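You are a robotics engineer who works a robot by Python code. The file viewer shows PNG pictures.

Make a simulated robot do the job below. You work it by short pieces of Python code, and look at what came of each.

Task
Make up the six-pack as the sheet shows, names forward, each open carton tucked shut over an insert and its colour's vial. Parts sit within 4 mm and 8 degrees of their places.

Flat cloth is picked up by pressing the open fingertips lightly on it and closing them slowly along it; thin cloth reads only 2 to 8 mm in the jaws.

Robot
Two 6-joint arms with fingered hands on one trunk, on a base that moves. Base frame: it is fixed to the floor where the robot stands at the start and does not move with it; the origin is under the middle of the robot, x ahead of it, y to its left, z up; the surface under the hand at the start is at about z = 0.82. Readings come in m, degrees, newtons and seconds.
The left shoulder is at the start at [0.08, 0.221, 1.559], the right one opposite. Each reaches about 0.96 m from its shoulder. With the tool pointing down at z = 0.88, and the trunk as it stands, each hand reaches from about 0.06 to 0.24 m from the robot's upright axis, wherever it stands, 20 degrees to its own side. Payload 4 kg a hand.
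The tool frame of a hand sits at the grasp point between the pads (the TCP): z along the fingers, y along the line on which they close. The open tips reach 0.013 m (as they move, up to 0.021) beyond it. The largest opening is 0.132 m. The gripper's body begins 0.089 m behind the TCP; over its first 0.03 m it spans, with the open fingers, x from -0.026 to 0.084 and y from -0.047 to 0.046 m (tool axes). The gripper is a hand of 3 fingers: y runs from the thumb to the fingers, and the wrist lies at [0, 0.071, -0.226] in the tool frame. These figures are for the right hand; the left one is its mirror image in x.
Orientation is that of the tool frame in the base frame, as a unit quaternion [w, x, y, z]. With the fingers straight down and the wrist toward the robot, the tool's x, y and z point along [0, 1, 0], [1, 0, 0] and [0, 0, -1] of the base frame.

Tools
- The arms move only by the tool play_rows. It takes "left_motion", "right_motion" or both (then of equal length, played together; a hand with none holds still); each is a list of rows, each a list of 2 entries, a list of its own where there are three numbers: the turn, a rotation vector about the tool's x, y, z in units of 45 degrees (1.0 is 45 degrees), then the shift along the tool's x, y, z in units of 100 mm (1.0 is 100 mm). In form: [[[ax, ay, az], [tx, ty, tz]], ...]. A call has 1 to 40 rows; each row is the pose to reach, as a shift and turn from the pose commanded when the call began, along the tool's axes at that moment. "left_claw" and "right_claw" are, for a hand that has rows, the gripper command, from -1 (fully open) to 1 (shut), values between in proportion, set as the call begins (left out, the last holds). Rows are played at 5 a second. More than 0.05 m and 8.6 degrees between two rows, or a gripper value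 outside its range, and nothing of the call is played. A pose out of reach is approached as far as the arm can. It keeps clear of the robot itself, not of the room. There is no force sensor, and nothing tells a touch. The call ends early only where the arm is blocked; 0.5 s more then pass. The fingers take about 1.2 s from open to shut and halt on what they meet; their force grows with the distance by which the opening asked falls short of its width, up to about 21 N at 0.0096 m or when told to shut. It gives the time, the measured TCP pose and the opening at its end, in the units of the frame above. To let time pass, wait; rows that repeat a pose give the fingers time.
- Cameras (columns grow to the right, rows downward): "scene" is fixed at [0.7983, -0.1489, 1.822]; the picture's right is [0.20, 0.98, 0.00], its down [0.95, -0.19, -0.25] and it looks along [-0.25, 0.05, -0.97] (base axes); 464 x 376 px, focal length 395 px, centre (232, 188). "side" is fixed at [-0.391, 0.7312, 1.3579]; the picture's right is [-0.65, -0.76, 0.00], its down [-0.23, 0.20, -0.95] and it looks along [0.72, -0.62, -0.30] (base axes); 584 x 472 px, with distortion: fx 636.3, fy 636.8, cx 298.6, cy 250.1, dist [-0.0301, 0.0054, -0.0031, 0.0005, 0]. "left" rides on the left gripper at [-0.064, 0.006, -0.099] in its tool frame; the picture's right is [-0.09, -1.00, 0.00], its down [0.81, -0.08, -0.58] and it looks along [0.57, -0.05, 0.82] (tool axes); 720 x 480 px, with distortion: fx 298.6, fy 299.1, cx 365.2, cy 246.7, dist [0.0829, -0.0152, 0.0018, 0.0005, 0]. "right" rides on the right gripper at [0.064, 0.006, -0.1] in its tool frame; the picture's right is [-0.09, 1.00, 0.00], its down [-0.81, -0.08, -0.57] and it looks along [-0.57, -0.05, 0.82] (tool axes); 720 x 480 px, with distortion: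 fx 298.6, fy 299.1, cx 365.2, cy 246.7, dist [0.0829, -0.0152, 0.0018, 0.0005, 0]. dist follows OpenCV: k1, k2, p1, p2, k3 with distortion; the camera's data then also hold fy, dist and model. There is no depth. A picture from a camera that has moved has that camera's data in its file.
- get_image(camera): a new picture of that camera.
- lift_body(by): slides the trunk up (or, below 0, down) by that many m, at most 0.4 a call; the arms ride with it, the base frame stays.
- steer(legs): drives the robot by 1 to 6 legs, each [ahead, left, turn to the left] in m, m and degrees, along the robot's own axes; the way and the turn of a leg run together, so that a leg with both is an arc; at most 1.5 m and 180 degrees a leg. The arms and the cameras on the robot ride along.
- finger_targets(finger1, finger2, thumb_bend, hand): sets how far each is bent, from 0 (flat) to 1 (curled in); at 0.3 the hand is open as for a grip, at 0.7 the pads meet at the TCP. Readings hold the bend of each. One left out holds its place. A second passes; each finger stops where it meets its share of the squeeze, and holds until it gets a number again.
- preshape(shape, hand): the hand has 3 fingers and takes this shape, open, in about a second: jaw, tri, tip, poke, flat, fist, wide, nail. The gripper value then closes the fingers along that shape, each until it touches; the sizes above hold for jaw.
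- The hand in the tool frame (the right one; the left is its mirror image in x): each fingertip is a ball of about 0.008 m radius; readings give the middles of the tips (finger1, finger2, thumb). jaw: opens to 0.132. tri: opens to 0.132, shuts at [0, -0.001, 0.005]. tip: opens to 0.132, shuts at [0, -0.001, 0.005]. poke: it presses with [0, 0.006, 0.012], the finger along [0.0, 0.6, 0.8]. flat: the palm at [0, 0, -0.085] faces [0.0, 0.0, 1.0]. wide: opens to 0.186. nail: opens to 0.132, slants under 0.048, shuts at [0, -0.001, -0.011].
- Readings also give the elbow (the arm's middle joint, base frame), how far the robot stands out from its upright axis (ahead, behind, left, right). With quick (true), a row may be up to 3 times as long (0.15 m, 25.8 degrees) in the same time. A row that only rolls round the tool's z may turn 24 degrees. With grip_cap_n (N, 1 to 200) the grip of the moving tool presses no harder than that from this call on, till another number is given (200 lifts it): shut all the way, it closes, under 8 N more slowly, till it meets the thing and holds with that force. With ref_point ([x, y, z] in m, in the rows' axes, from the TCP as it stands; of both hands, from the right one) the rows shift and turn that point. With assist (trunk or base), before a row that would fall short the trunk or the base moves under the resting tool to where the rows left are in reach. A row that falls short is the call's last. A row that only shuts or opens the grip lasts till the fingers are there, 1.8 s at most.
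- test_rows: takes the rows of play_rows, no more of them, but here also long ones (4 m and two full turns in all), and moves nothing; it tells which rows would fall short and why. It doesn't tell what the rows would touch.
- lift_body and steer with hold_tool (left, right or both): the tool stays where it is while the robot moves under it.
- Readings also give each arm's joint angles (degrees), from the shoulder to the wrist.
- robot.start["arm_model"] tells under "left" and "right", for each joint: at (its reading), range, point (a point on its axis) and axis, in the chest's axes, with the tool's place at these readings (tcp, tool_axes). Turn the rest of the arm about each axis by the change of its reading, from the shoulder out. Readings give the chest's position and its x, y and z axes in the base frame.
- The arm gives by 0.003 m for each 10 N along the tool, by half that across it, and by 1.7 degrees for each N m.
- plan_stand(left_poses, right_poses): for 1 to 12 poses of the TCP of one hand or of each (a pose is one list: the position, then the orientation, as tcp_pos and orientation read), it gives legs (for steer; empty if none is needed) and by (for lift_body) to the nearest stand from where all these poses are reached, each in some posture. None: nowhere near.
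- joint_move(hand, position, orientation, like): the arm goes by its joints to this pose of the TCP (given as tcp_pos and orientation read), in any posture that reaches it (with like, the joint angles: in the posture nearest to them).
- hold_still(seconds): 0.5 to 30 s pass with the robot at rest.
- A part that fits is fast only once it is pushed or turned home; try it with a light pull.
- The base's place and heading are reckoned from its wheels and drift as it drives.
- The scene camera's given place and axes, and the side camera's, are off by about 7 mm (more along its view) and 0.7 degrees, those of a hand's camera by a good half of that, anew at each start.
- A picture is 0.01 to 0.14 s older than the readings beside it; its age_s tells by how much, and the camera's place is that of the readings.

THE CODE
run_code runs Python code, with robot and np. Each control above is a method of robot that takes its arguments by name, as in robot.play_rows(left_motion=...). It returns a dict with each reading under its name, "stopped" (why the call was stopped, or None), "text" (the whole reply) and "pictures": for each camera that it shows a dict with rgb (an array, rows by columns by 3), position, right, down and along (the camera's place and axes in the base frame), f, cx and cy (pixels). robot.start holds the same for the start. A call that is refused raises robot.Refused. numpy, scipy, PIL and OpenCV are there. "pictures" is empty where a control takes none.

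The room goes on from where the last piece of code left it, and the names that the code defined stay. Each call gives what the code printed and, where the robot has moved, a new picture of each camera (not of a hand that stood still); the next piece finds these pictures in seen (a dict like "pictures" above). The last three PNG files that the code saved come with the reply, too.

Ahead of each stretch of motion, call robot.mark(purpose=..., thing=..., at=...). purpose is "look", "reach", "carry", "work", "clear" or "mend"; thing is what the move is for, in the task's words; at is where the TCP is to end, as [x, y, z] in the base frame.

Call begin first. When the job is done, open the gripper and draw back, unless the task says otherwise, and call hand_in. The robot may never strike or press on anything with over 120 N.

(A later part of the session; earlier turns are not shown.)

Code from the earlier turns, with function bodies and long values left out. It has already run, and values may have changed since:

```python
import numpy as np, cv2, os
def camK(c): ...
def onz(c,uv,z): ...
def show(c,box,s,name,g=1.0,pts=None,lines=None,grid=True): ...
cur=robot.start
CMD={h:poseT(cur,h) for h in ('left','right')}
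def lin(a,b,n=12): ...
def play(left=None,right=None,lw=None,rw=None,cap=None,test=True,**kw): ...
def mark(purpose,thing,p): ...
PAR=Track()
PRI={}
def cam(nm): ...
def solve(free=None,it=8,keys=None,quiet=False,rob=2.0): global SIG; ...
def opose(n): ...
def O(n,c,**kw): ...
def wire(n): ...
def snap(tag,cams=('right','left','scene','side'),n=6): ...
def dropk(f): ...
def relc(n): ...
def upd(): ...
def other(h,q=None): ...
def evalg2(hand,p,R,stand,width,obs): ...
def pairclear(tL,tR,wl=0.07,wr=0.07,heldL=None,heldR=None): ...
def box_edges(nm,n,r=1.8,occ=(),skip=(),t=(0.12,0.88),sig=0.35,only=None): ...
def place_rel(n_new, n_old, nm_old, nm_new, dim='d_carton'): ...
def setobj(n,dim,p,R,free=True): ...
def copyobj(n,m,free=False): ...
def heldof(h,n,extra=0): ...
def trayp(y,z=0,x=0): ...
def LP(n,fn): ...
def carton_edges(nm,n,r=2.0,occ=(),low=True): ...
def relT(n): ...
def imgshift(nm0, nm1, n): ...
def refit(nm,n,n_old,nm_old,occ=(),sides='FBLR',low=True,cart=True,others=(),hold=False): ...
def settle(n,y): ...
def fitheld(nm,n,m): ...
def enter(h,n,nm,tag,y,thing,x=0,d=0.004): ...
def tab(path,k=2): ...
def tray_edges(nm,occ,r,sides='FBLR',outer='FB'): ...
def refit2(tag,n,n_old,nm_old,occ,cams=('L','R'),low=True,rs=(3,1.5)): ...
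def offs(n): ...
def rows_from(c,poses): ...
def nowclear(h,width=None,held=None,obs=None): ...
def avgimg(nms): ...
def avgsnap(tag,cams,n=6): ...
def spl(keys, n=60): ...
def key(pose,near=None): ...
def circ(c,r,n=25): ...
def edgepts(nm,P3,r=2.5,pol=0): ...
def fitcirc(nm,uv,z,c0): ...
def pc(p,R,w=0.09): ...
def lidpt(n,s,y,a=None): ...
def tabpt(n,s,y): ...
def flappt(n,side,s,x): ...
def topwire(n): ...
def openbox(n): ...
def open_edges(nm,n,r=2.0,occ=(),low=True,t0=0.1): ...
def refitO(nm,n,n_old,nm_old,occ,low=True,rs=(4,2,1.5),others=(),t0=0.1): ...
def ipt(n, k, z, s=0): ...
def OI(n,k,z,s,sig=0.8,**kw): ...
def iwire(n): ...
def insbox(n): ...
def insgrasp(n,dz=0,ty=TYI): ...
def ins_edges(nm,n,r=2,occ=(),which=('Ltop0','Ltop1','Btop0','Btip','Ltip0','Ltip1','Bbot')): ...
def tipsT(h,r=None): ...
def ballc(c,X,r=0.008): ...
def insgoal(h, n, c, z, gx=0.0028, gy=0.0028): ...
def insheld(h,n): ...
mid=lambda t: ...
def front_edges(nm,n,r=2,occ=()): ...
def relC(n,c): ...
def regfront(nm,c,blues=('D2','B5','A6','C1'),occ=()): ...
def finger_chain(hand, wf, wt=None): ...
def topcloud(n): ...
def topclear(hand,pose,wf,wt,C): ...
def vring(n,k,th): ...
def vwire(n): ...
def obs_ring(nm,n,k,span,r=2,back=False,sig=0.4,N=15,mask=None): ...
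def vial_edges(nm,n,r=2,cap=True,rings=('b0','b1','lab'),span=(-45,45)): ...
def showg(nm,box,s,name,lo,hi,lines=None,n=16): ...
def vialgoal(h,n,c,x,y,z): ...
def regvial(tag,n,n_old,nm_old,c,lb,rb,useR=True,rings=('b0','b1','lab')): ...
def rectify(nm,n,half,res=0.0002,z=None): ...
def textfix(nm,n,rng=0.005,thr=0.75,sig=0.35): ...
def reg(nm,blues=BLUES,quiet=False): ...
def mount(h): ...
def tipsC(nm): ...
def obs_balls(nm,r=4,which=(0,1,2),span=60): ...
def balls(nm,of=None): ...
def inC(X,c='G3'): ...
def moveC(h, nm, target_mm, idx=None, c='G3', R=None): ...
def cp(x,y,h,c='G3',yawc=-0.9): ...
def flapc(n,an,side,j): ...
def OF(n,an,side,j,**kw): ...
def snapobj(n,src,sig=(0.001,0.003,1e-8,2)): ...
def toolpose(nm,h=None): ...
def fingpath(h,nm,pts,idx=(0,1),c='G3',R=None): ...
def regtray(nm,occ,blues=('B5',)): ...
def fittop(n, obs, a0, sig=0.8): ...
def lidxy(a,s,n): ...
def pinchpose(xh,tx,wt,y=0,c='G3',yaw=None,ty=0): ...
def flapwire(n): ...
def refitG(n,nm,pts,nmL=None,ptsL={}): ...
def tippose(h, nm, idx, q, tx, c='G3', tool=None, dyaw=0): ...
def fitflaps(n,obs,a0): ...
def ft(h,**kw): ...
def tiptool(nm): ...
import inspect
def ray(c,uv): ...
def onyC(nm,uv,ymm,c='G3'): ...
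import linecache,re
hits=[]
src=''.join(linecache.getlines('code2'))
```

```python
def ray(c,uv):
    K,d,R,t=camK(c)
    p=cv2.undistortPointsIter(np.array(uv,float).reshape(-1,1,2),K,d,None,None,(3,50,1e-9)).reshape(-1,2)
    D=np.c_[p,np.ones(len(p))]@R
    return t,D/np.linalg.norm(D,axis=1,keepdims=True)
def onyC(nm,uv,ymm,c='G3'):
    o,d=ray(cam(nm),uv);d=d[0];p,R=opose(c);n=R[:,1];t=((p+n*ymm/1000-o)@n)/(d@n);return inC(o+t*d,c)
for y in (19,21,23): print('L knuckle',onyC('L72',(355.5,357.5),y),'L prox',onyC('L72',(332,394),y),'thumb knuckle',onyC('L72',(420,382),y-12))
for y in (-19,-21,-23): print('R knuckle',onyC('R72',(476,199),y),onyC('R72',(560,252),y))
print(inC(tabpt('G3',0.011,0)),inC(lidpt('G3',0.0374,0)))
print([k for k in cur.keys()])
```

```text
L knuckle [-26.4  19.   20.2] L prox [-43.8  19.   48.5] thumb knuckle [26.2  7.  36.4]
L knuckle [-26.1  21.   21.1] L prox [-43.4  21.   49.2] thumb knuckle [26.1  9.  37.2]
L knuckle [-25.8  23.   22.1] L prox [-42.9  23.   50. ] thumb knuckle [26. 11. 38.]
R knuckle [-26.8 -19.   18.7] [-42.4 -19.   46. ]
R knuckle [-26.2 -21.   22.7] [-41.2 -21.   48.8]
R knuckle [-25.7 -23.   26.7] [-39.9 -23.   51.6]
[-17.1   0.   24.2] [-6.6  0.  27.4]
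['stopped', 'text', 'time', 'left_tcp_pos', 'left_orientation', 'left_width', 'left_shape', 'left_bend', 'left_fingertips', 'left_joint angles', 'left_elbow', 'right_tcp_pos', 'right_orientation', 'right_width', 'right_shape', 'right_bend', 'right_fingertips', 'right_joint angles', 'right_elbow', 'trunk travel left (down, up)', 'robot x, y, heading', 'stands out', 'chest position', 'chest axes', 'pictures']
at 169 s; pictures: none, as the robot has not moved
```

```python
p,Rc=opose('G3');a=np.radians(48)
d=Rc@np.array([-np.cos(a),0,np.sin(a)])*0.013
goal=(CMD['right'][0]+d,CMD['right'][1])
mark('work','green carton lid',goal[0])
r=play(right=lin(CMD['right'],goal,5)[1:],cap=8)
snap(73,('right','left'))
reg('L73',('C1','D2'));regtray('R73',['G3'])
print(inC(tipsC('R73')),cur['right_bend'])
show(cam('L73'),(325,300,455,430),7,'a.png',0.7,lines=topwire('G3')+balls('L73','R73'))
show(cam('R73'),(200,100,560,400),2.6,'c.png',0.7,lines=topwire('G3'))
```

```text
t 169.8 stopped None stand [  0.0668  -0.2351 -23.8      1.5589]
  left [ 0.3635 -0.1636  0.9373] err mm [-1.5  1.4 -2.7] deg [ 0.43 -0.14  0.25] w 0.0207 q [  -8.   -45.3  123.4   -9.6  -37.9 -150.9]
  right [ 0.3579 -0.3471  0.9198] err mm [ 2.1 -0.9 -2.2] deg [ 0.09 -0.03  0.3 ] w 0.0137 q [ -56.9  -22.4  106.7  -38.3  -44.3 -128.4]
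L73 4 fixes, rest mm 0.4 [-1.81  0.36  0.31 -0.    0.12 -0.02]
cost 14 blocks 7 bad []
[[-17.2 -12.2  14.6]
 [-17.7  11.8  14.4]
 [  6.7  -0.4  23. ]] [0.61, 0.61, 0.74]
at 170 s; pictures: scene, right, side, a.png, c.png
```

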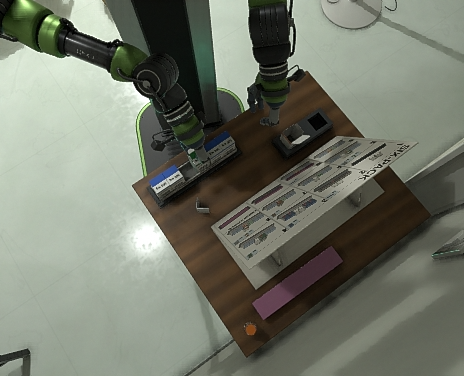

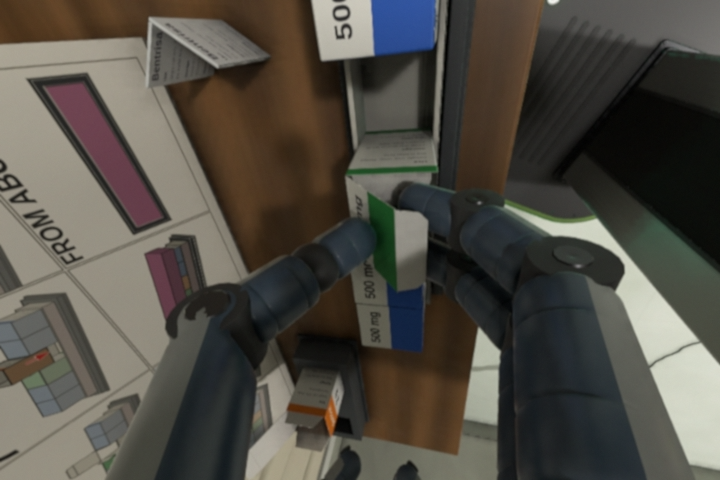

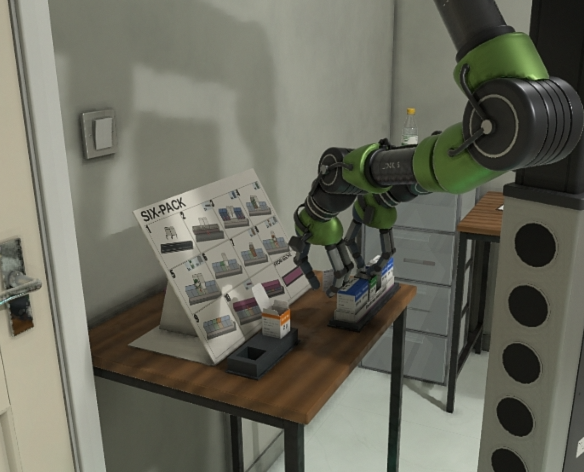

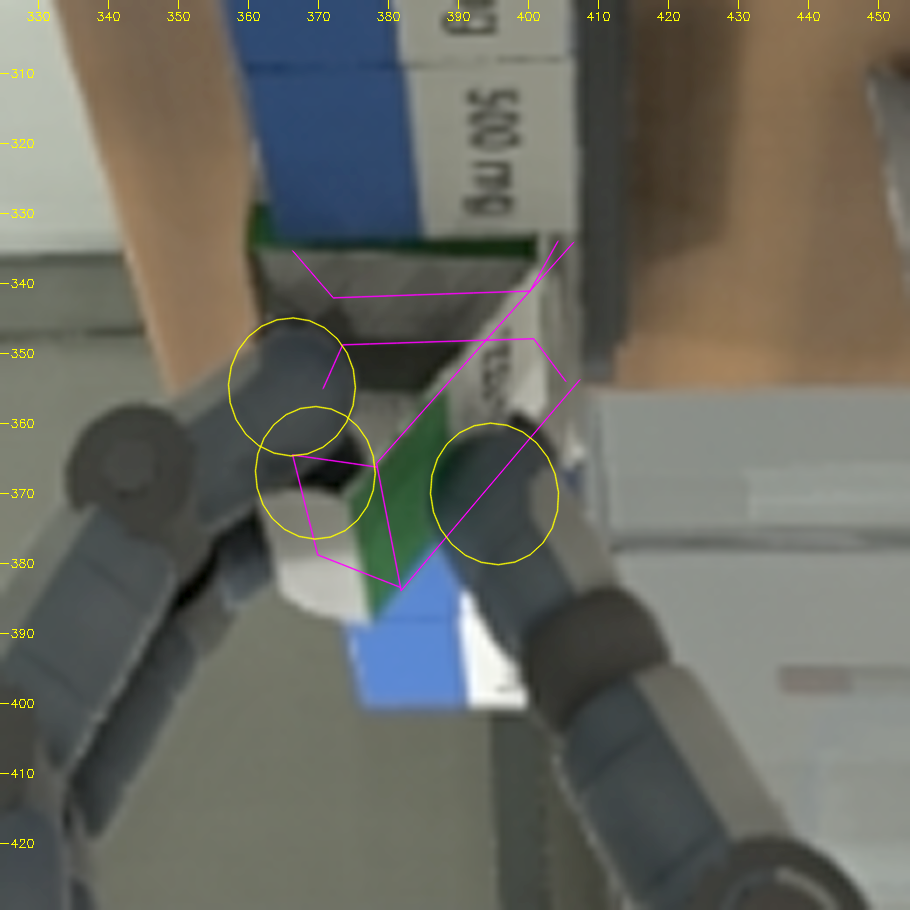

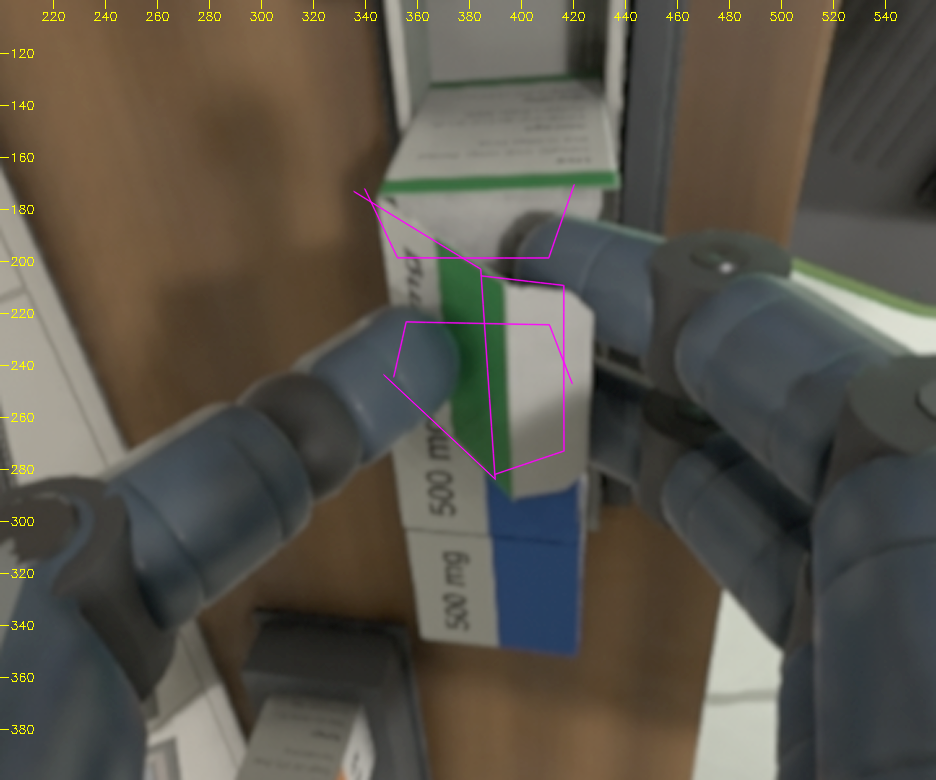

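```python
mark('work','green carton tab',CMD['right'][0])
ft('right',finger1=0.5,finger2=0.5)
snap(74,('right','left'))
reg('L74',('C1','D2'));regtray('R74',['G3'])
print(inC(tipsC('R74')),cur['right_bend'])
show(cam('L74'),(325,300,455,430),7,'a.png',0.7)
show(cam('R74'),(200,100,560,400),2.6,'c.png',0.7)
```

```text
t 171.1 stopped None stand [  0.0668  -0.2351 -23.8      1.5589]
  left [ 0.3635 -0.1636  0.9373] err mm [-1.5  1.4 -2.7] deg [ 0.43 -0.14  0.25] w 0.0207 q [  -8.   -45.3  123.3   -9.6  -37.8 -150.9]
  right [ 0.3581 -0.3469  0.9199] err mm [ 2.2 -0.8 -2.1] deg [ 0.09 -0.03  0.3 ] w 0.029 q [ -56.9  -22.3  106.7  -38.3  -44.4 -128.4]
[0.51, 0.51, 0.74] [[0.0122, 0.039, 0.0057], [-0.0121, 0.0389, 0.0042], [0.0, -0.0023, 0.0017]]
L74 4 fixes, rest mm 0.4 [-1.8   0.42  0.31  0.    0.12 -0.02]
cost 16 blocks 7 bad []
[[-33.1 -11.9  11.4]
 [-32.7  12.1  11.4]
 [  6.9  -0.3  23.1]] [0.51, 0.51, 0.74]
at 171 s; pictures: scene, right, side, a.png, c.png
```

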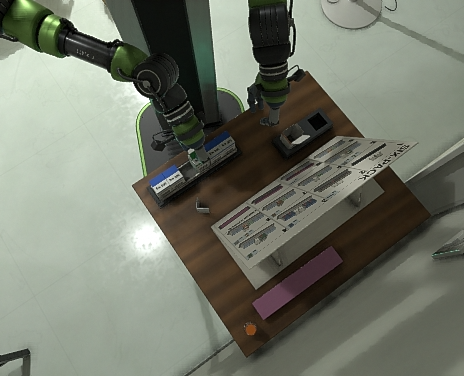

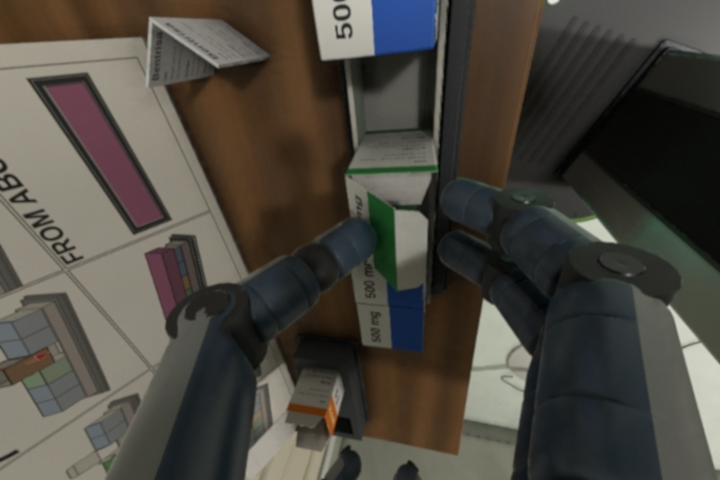

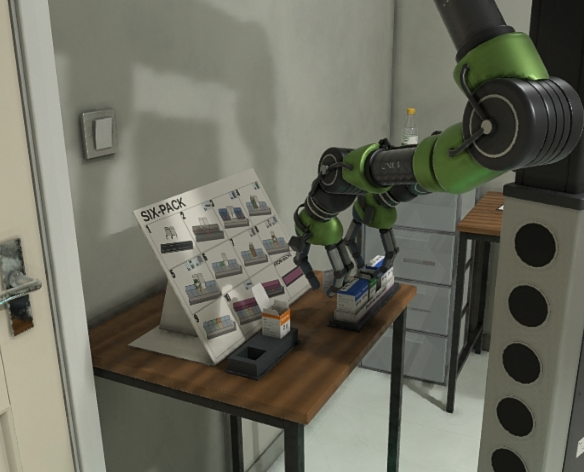

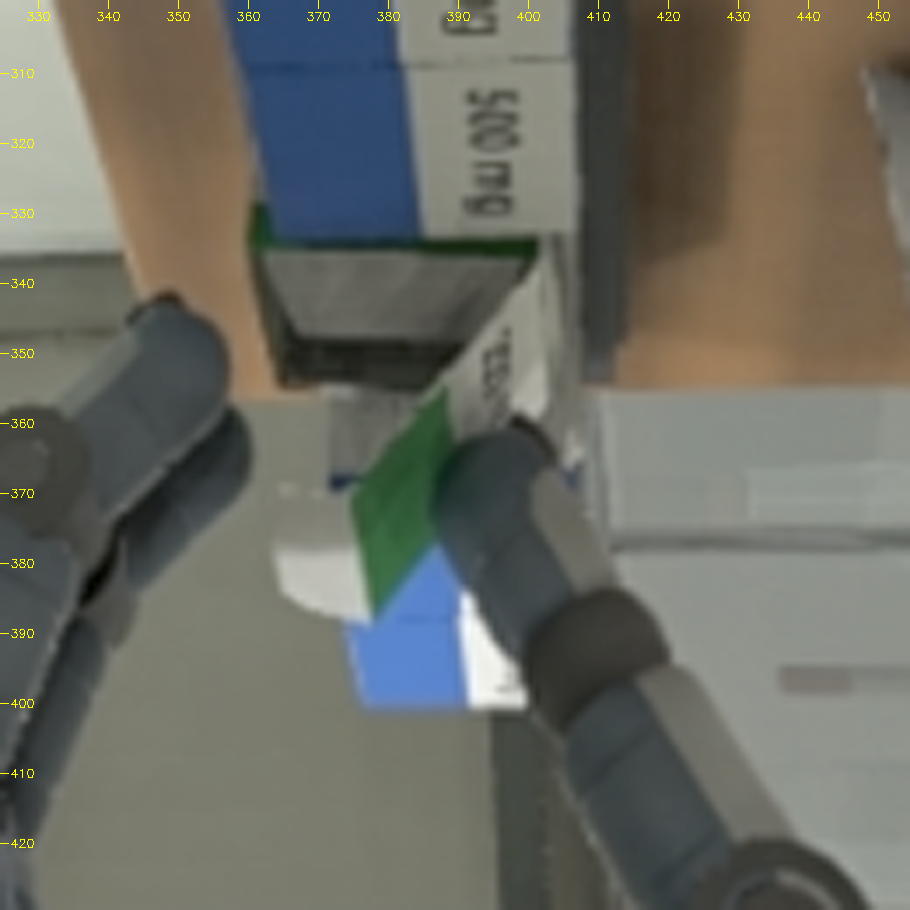

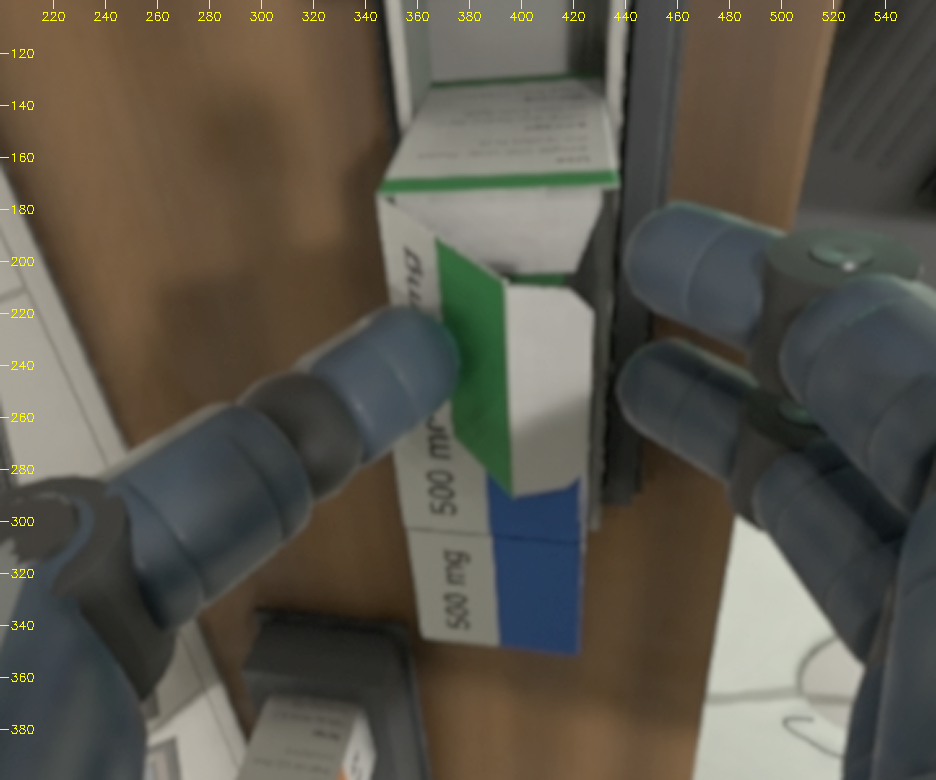

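```python
print(PRI['o_G3'],PAR['o_G3'])
show(cam('R74'),(335,120,450,300),5.5,'c.png',0.7)
show(cam('L74'),(350,320,415,395),12,'a.png',0.6)
```

```text
(array([ 0.3522, -0.3469,  0.0083,  0.7704,  0.    ,  0.    ]), array([0.001, 0.003, 0.   , 2.   , 0.   , 0.   ])) [ 0.3523 -0.3472  0.0083 -0.2352  0.      0.    ]
at 171 s; pictures: c.png, a.png
```

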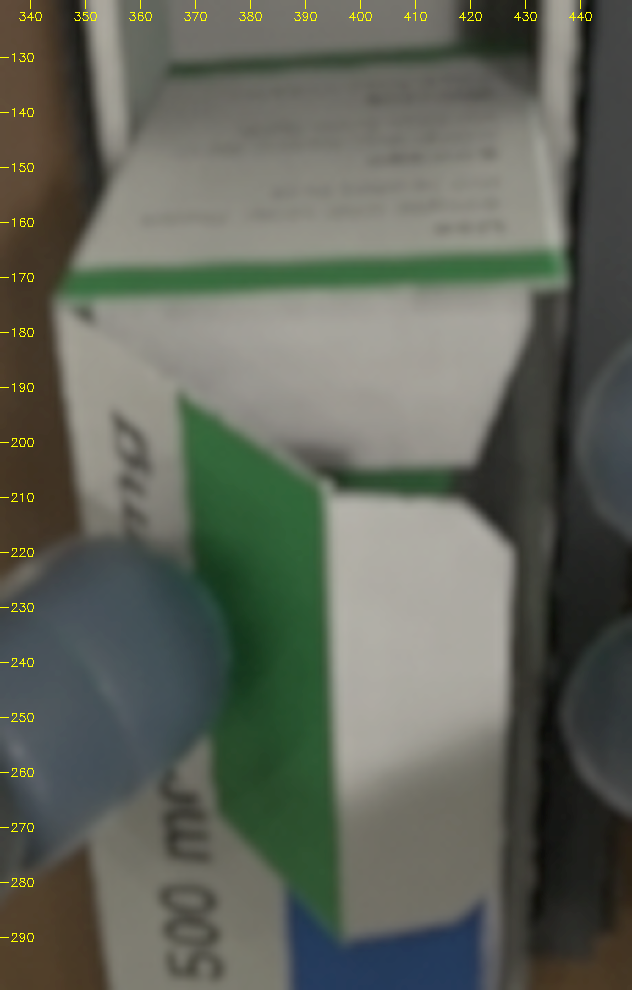

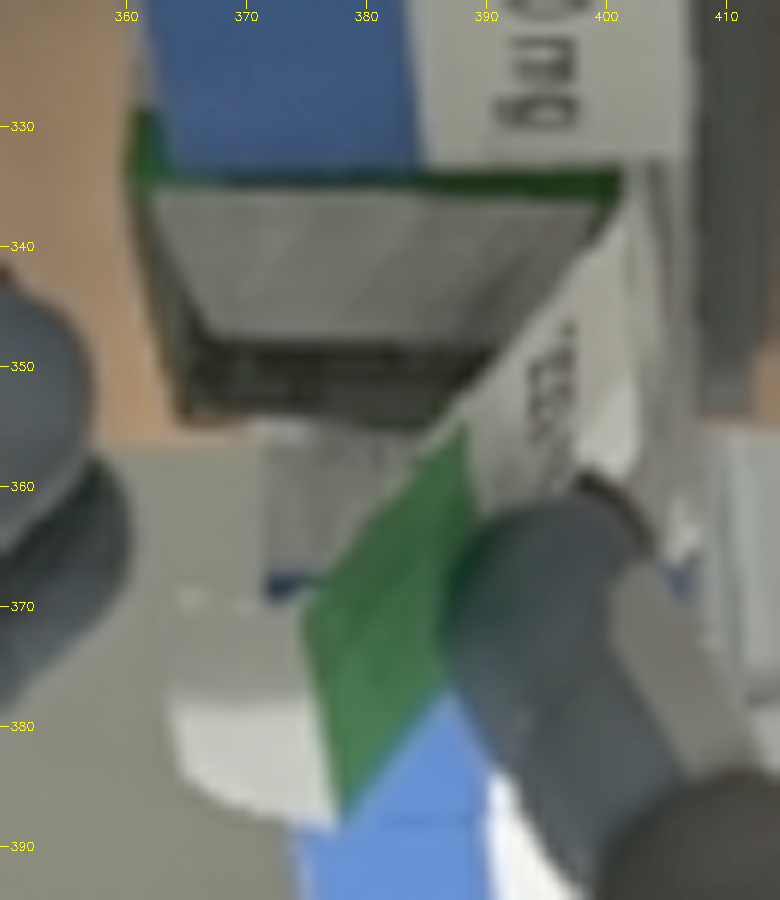

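```python
copyobj('G0','G3')
def fitlean(n,obs,ref):
    dropk(lambda k:k[1]==n and k[0] in {o[0] for o in obs})
    keys=[]
    for nm,c,uv in obs: O(n,c,**{nm:uv});keys.append((nm,n,c))
    PRI['o_'+n][0][:]=PAR['o_'+ref];PRI['o_'+n][1][:]=[0.001,0.002,0.0007,1.5,0.3,4]
    solve(free=['o_'+n],keys=lambda k:k in keys);p,R=opose(n)
    print('rim centre',inC(p+R@[0,0,0.0668],ref),'foot',inC(p,ref),'ypr',PAR['o_'+n][3:].round(1))
fitlean('G3',[('R74',(1,-1,1),(344.5,174)),('R74',(-1,-1,1),(438.5,171)),('R74',(1,-1,0),(365.5,131)),('L74',(-1,1,1),(359.8,335)),('L74',(1,1,1),(401.5,336.2)),('L74',(-1,-1,1),(364,355))],'G0')
fittop('G3',[('R74','c',-1,(393.5,208)),('R74','c',1,(396.5,291.5)),('R74','t',-1,(428,219)),('R74','k',-1,(418.5,210.3)),('R74','k',1,(418,287)),('L74','c',-1,(377.6,388.8)),('L74','c',1,(374.6,370)),('L74','t',-1,(364.5,384))],[48,63])
print(inC(tipsC('R74')),inC(tipsC('R74'),'G0'))
show(cam('R74'),(335,120,450,300),5.5,'c.png',0.7,lines=topwire('G3')+wire('G3'))
show(cam('L74'),(350,320,415,395),12,'a.png',0.6,lines=topwire('G3')+wire('G3'))
```

```text
cost 3 blocks 6 bad []
rim centre [-4.4  0.5  0.9] foot [  0.3   0.5 -65.8] ypr [-0.8  0.1 -4. ]
cost 11 blocks 8 bad [(('R74', 'top', 'k', 1), array([-1.2,  2.7]))]
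lid, tab [53.4 55.6] [0.2 2. ]
[[-27.7 -12.6  12.6]
 [-27.5  11.4  12.5]
 [ 12.8  -0.6  21.4]] [[-33.1 -11.9  11.4]
 [-32.7  12.1  11.4]
 [  6.9  -0.3  23.1]]
at 171 s; pictures: c.png, a.png
```

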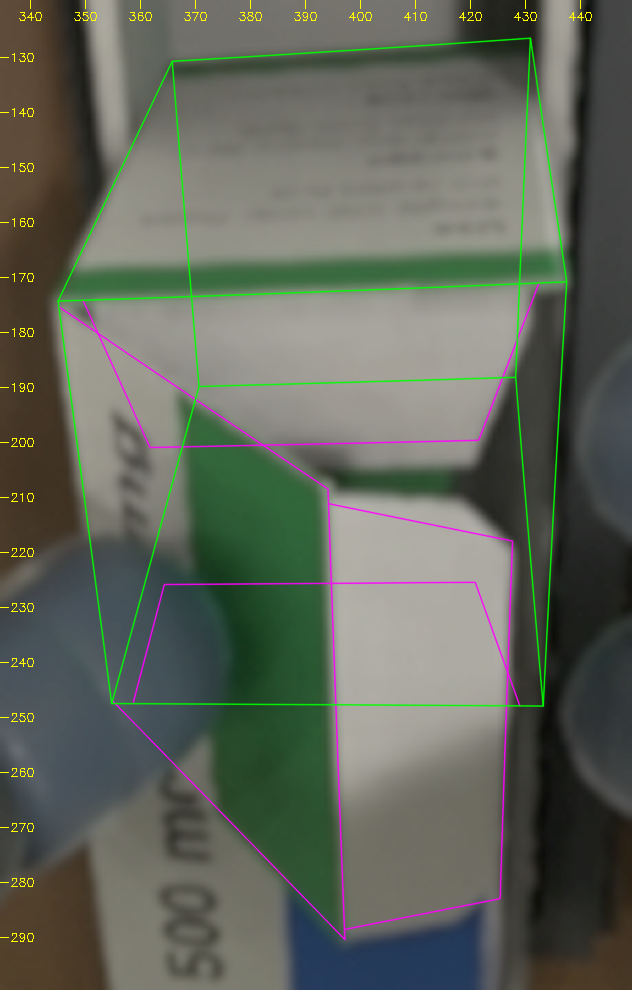

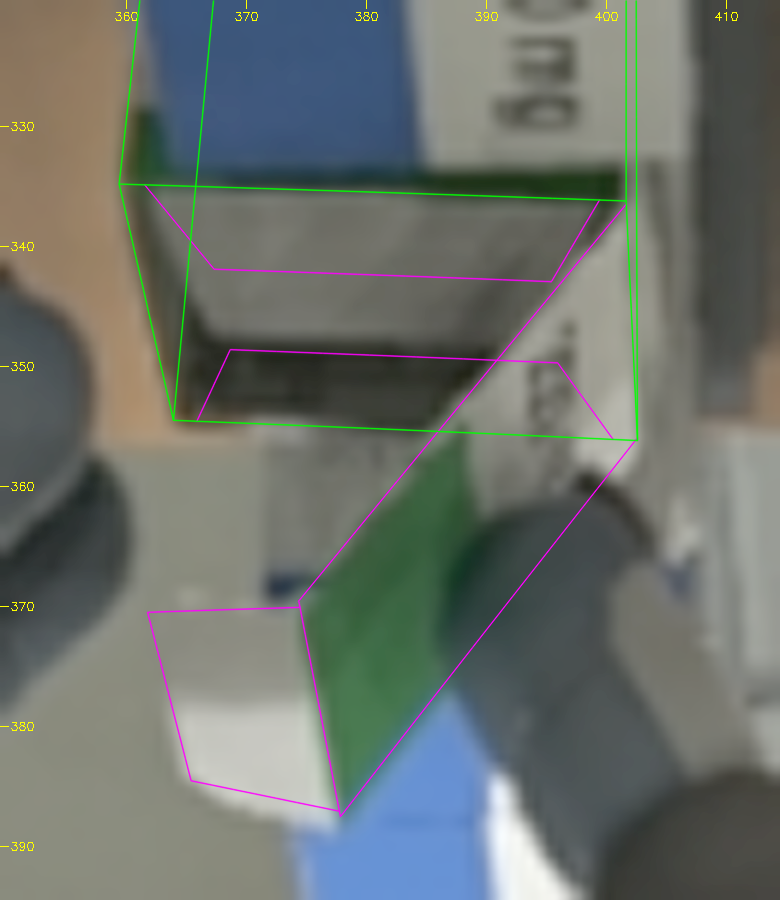

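```python
def tippath(h,nm,idx,pts,c='G0',n=8):
    P_=[CMD[h]]+[tippose(h,nm,idx,[x,0,z],tx,c) for x,z,tx in pts];out=[]
    for a,b in zip(P_[:-1],P_[1:]): out+=lin(a,b,n)[1:]
    return [CMD[h]]+out
path=tippath('right','R74',(2,),[(3.2,20.3,5),(0,17.2,0)],n=4)
print(len(path),key(path[-1],180))
mark('work','green carton lid',path[-1][0])
r=play(right=path[1:],cap=8)
snap(75,('right','left'))
reg('L75',('C1','D2'));regtray('R75',['G3'])
print(inC(tipsC('R75'),'G0'),cur['right_bend'])
show(cam('R75'),(300,110,520,300),4.5,'c.png',0.7)
show(cam('L75'),(335,315,425,395),10,'a.png',0.6)
```

```text
7 [np.float64(0.34927296086122017), np.float64(-0.34580786290827326), np.float64(0.9165828229122224), np.float64(179.10000000000002), np.float64(0.0), np.float64(0.0)]
t 172.7 stopped None stand [  0.0668  -0.2351 -23.8      1.5589]
  left [ 0.3638 -0.1634  0.9371] err mm [-1.2  1.6 -2.9] deg [ 0.33 -0.19  0.25] w 0.0207 q [  -8.   -45.3  123.3   -9.7  -37.8 -150.9]
  right [ 0.3502 -0.3464  0.9167] err mm [ 0.9 -0.6  0.1] deg [-0.1  -0.06  0.26] w 0.031 q [ -52.3  -17.6  105.9  -22.5  -54.2 -143.5]
L75 4 fixes, rest mm 0.4 [-1.74  0.41  0.33 -0.    0.11 -0.02]
cost 9 blocks 7 bad []
[[-42.8 -11.4  15.8]
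 [-42.2  12.6  15.6]
 [  0.9   0.1  18.7]] [0.5, 0.5, 0.74]
at 173 s; pictures: scene, right, side, c.png, a.png
```

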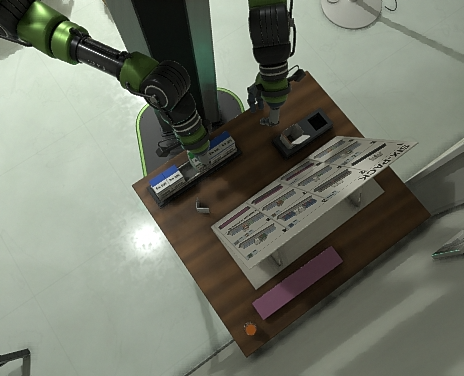

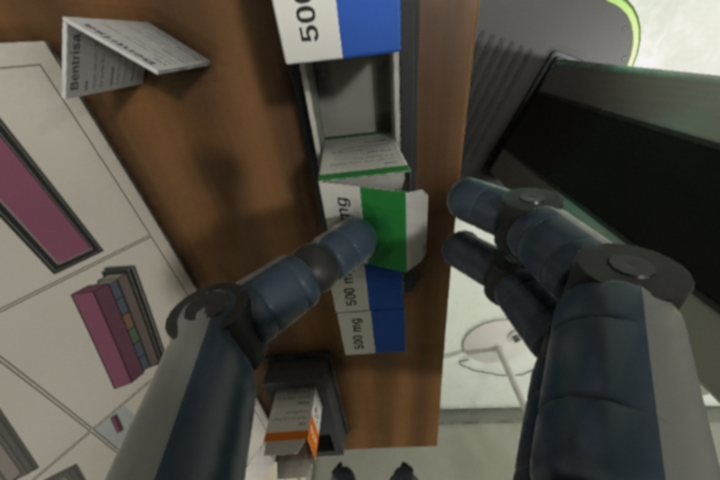

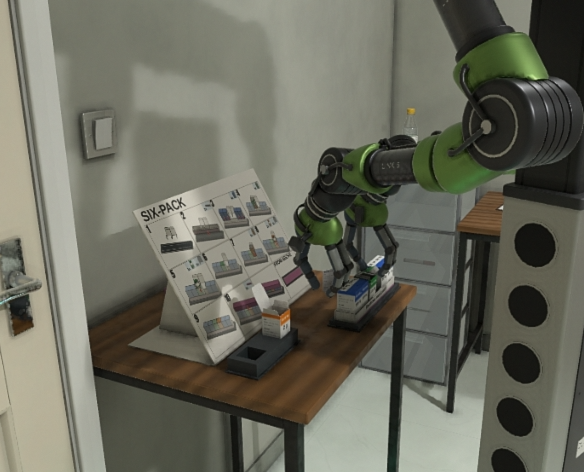

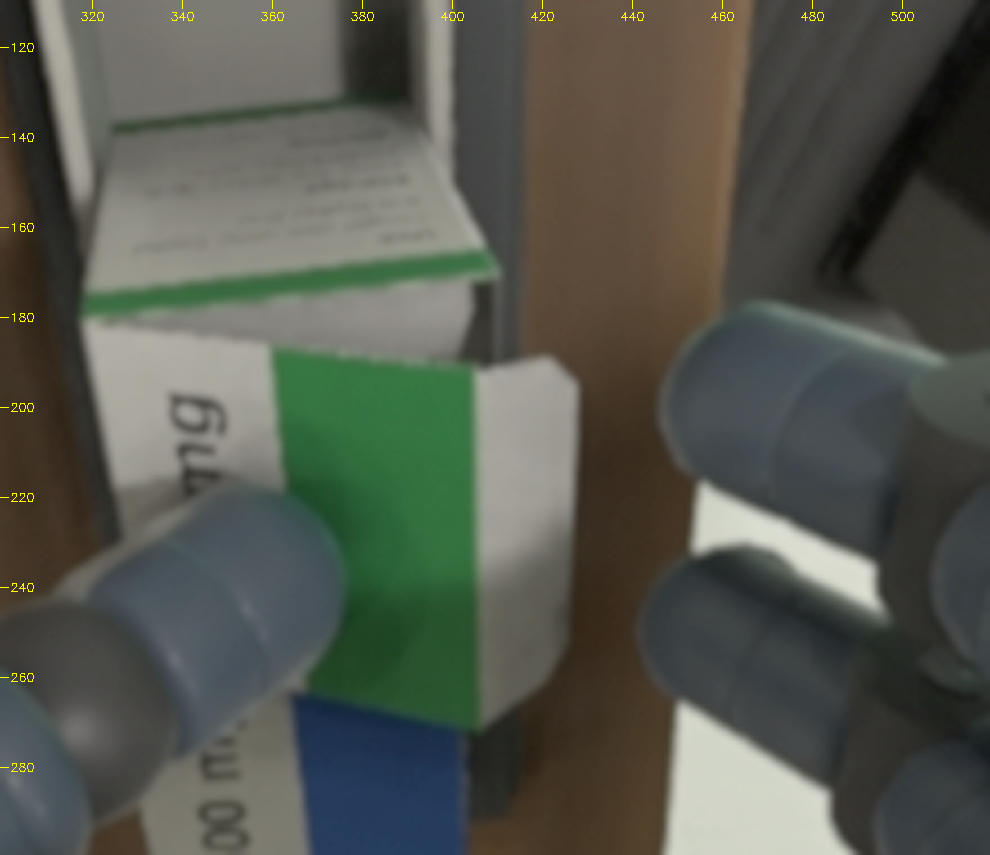

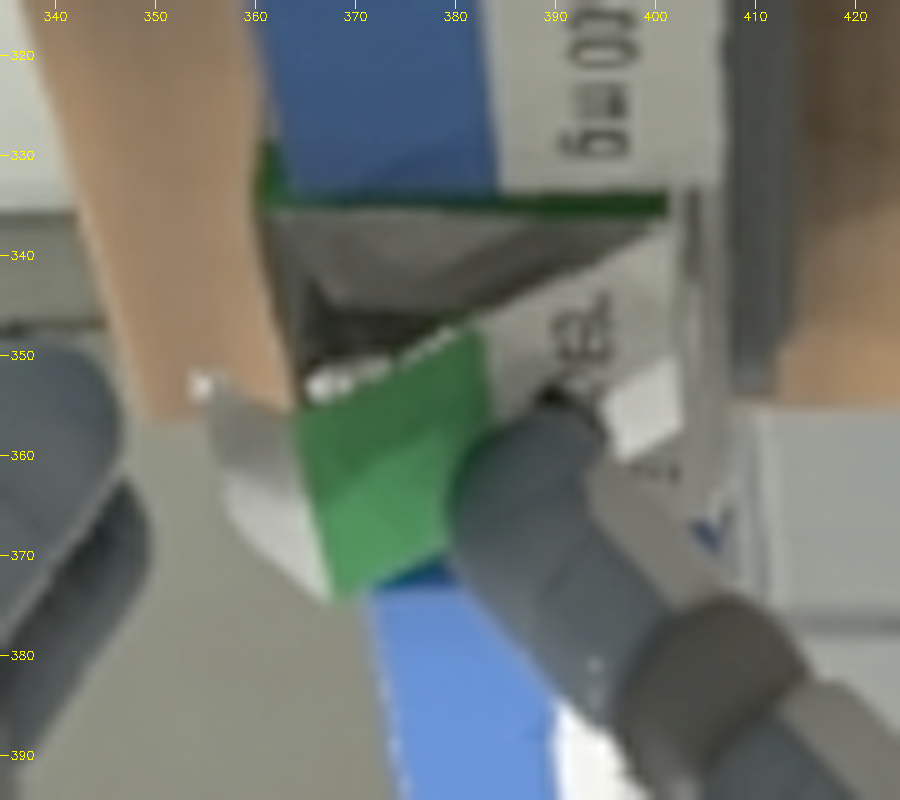

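```python
fitlean('G3',[('R75',(1,-1,1),(317.5,180)),('R75',(-1,-1,1),(411,170.8)),('R75',(1,-1,0),(324.3,137)),('L75',(-1,1,1),(359.8,335)),('L75',(1,1,1),(401.5,336.2))],'G0')
fittop('G3',[('R75','c',-1,(405,190.8)),('R75','c',1,(406.3,272)),('R75','t',-1,(428,195)),('R75','k',-1,(422,188.7)),('L75','c',-1,(367.5,374.8)),('L75','c',1,(364,355.5))],[30,58])
print(inC(tipsC('R75')),inC(tipsC('R75'),'G0'))
print('crease',inC(lidpt('G3',0.0374,0)),inC(lidpt('G3',0.0374,0),'G0'),'tip',inC(tabpt('G3',0.011,0)),inC(tabpt('G3',0.011,0),'G0'))
show(cam('R75'),(300,110,520,300),4.5,'c.png',0.7,lines=topwire('G3')+wire('G3')+balls('R75'))
show(cam('L75'),(335,315,425,395),10,'a.png',0.6,lines=topwire('G3')+wire('G3')+balls('L75','R75'))
```

```text
cost 3 blocks 5 bad []
rim centre [-4.1  0.5  0.6] foot [  0.2   0.6 -66. ] ypr [-1.1  0.1 -3.7]
cost 5 blocks 6 bad []
lid, tab [30.4 56.2] [0.4 1.8]
[[-37.5 -12.5  17.6]
 [-37.2  11.5  17.4]
 [  6.1  -0.3  17.7]] [[-42.8 -11.4  15.8]
 [-42.2  12.6  15.6]
 [  0.9   0.1  18.7]]
crease [-13.3  -0.   18.9] [-18.6   0.7  18.7] tip [-23.2   0.   14.1] [-28.1   0.8  13.2]
at 173 s; pictures: c.png, a.png
```

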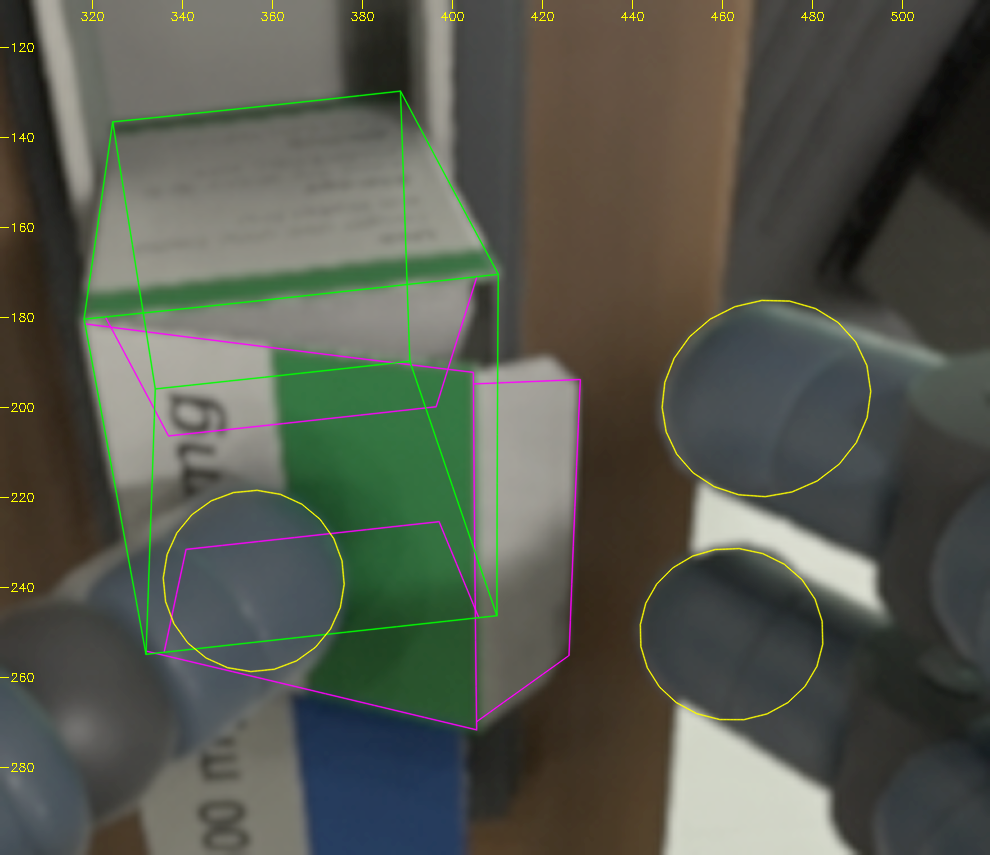

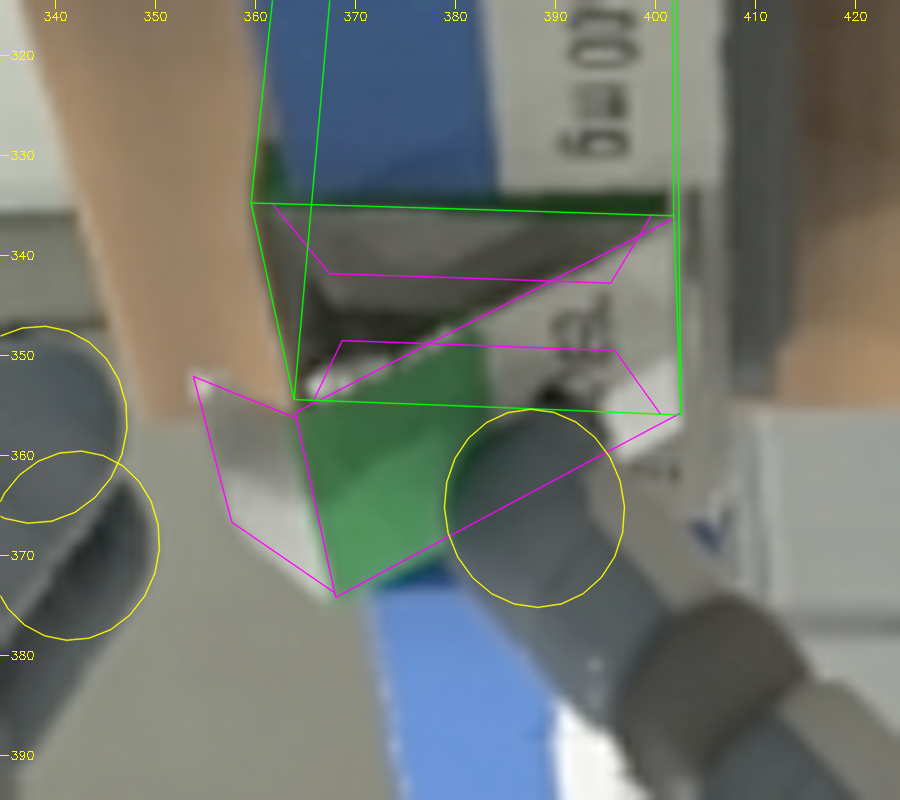

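```python
path=tippath('right','R75',(2,),[(0.5,16.8,-2)],n=3)
mark('work','green carton tab',path[-1][0])
r=play(right=path[1:],cap=8)
ft('right',finger1=0.605,finger2=0.605)
snap(76,('right','left'))
reg('L76',('C1','D2'));regtray('R76',['G3'])
print(inC(tipsC('R76'),'G0'),cur['right_bend'])
show(cam('R76'),(290,110,510,300),4.5,'c.png',0.7)
show(cam('L76'),(335,315,425,395),10,'a.png',0.6)
```

```text
t 173.5 stopped None stand [  0.0668  -0.2351 -23.8      1.5589]
  left [ 0.3637 -0.1634  0.9372] err mm [-1.3  1.6 -2.8] deg [ 0.43 -0.14  0.25] w 0.0207 q [  -8.   -45.3  123.3   -9.6  -37.8 -150.9]
  right [ 0.3517 -0.3467  0.9135] err mm [ 2.8 -0.8 -1.2] deg [ 0.07 -0.03 -0.06] w 0.031 q [ -51.5  -16.6  105.1  -20.7  -55.7 -144.8]
t 174.9 stopped None stand [  0.0668  -0.2351 -23.8      1.5589]
  left [ 0.3636 -0.1635  0.9372] err mm [-1.4  1.5 -2.8] deg [ 0.43 -0.14  0.25] w 0.0207 q [  -8.   -45.3  123.3   -9.6  -37.8 -150.9]
  right [ 0.3516 -0.3469  0.9136] err mm [ 2.7 -1.  -1.1] deg [ 0.07 -0.03 -0.06] w 0.017 q [ -51.5  -16.6  105.1  -20.8  -55.8 -144.7]
[0.59, 0.59, 0.74] [[0.0115, 0.0269, 0.0044], [-0.0116, 0.0263, 0.0047], [0.0, -0.0023, 0.0017]]
L76 4 fixes, rest mm 0.4 [-1.75  0.38  0.32 -0.    0.12 -0.02]
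cost 14 blocks 7 bad []
[[-29.1 -11.1  14. ]
 [-28.   12.8  13.9]
 [  0.5   0.3  16.2]] [0.59, 0.59, 0.74]
at 175 s; pictures: scene, right, side, c.png, a.png
```

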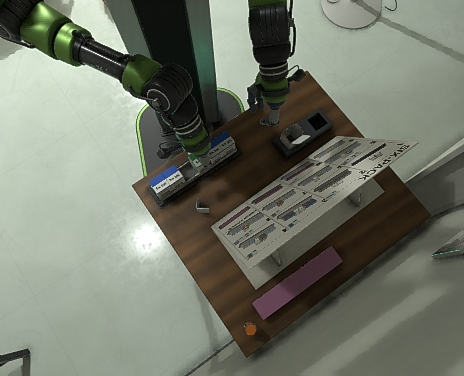

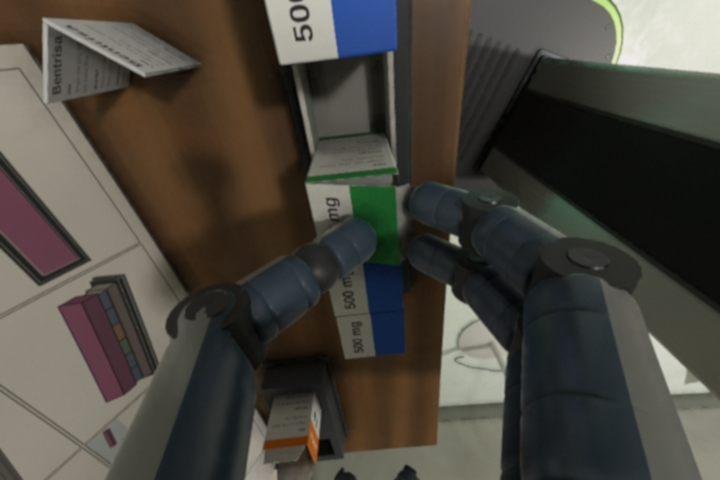

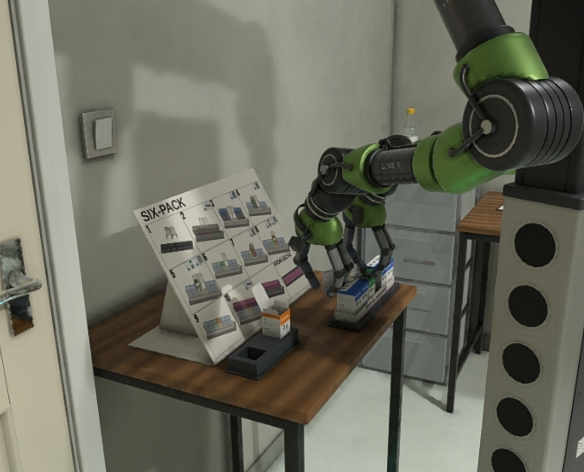

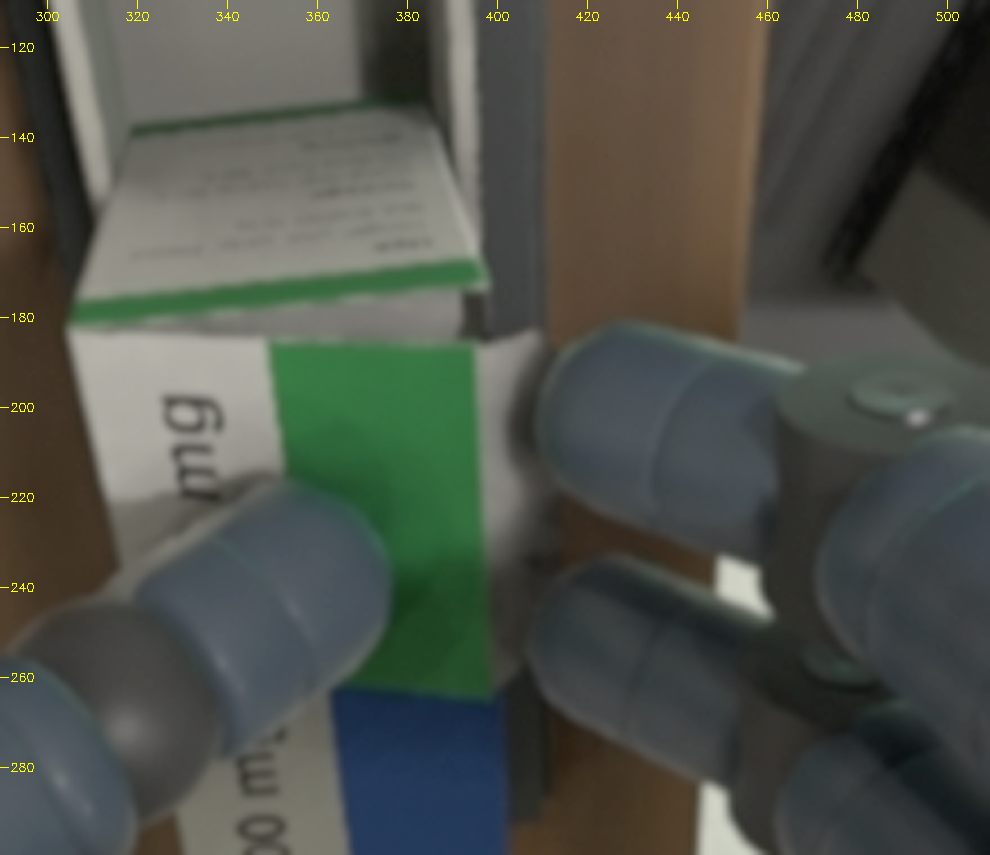

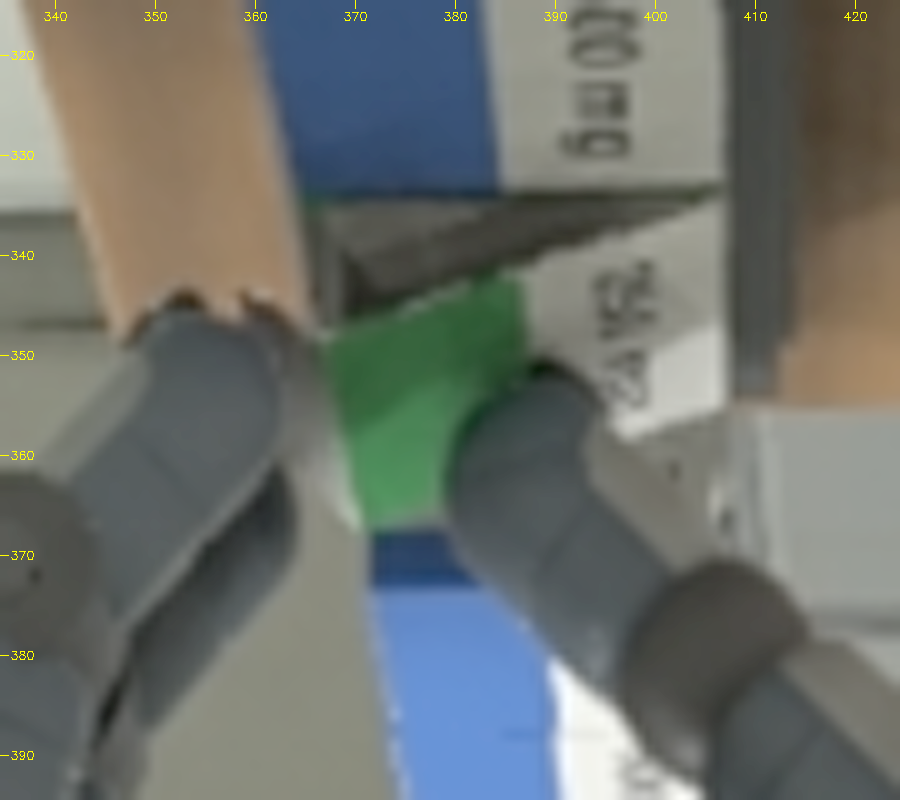

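```python
fitlean('G3',[('R76',(1,-1,1),(304.5,181.7)),('R76',(-1,-1,1),(398.2,173)),('R76',(1,-1,0),(318.5,137.5)),('L76',(-1,1,1),(364.7,335.3)),('L76',(1,1,1),(406.6,333.8))],'G0')
fittop('G3',[('R76','c',-1,(394.8,186)),('R76','c',1,(399,264.8)),('R76','k',-1,(408.3,182.8)),('L76','c',-1,(370.6,367.6)),('L76','c',1,(367,349))],[22,66])
print(inC(tipsC('R76')),inC(tipsC('R76'),'G0'))
print('crease',inC(lidpt('G3',0.0374,0)),inC(lidpt('G3',0.0374,0),'G0'),'tip',inC(tabpt('G3',0.011,0)),inC(tabpt('G3',0.011,0),'G0'))
show(cam('R76'),(290,110,510,300),4.5,'c.png',0.7,lines=topwire('G3')+wire('G3')+balls('R76'))
show(cam('L76'),(335,315,425,395),10,'a.png',0.6,lines=topwire('G3')+wire('G3')+balls('L76','R76'))
```

```text
cost 2 blocks 5 bad []
rim centre [ 0.2  0.4 -0. ] foot [  0.3   0.5 -66.8] ypr [-1.3  0.1 -0.1]
cost 5 blocks 5 bad []
lid, tab [19.4 61.6] [0.5 2.8]
[[-29.  -12.   14.1]
 [-28.4  12.   13.9]
 [  0.3  -0.   16.2]] [[-29.1 -11.1  14. ]
 [-28.   12.8  13.9]
 [  0.5   0.3  16.2]]
crease [-16.3   0.   12.4] [-16.2   0.6  12.4] tip [-24.5   0.    5. ] [-24.3   0.8   5. ]
at 175 s; pictures: c.png, a.png
```

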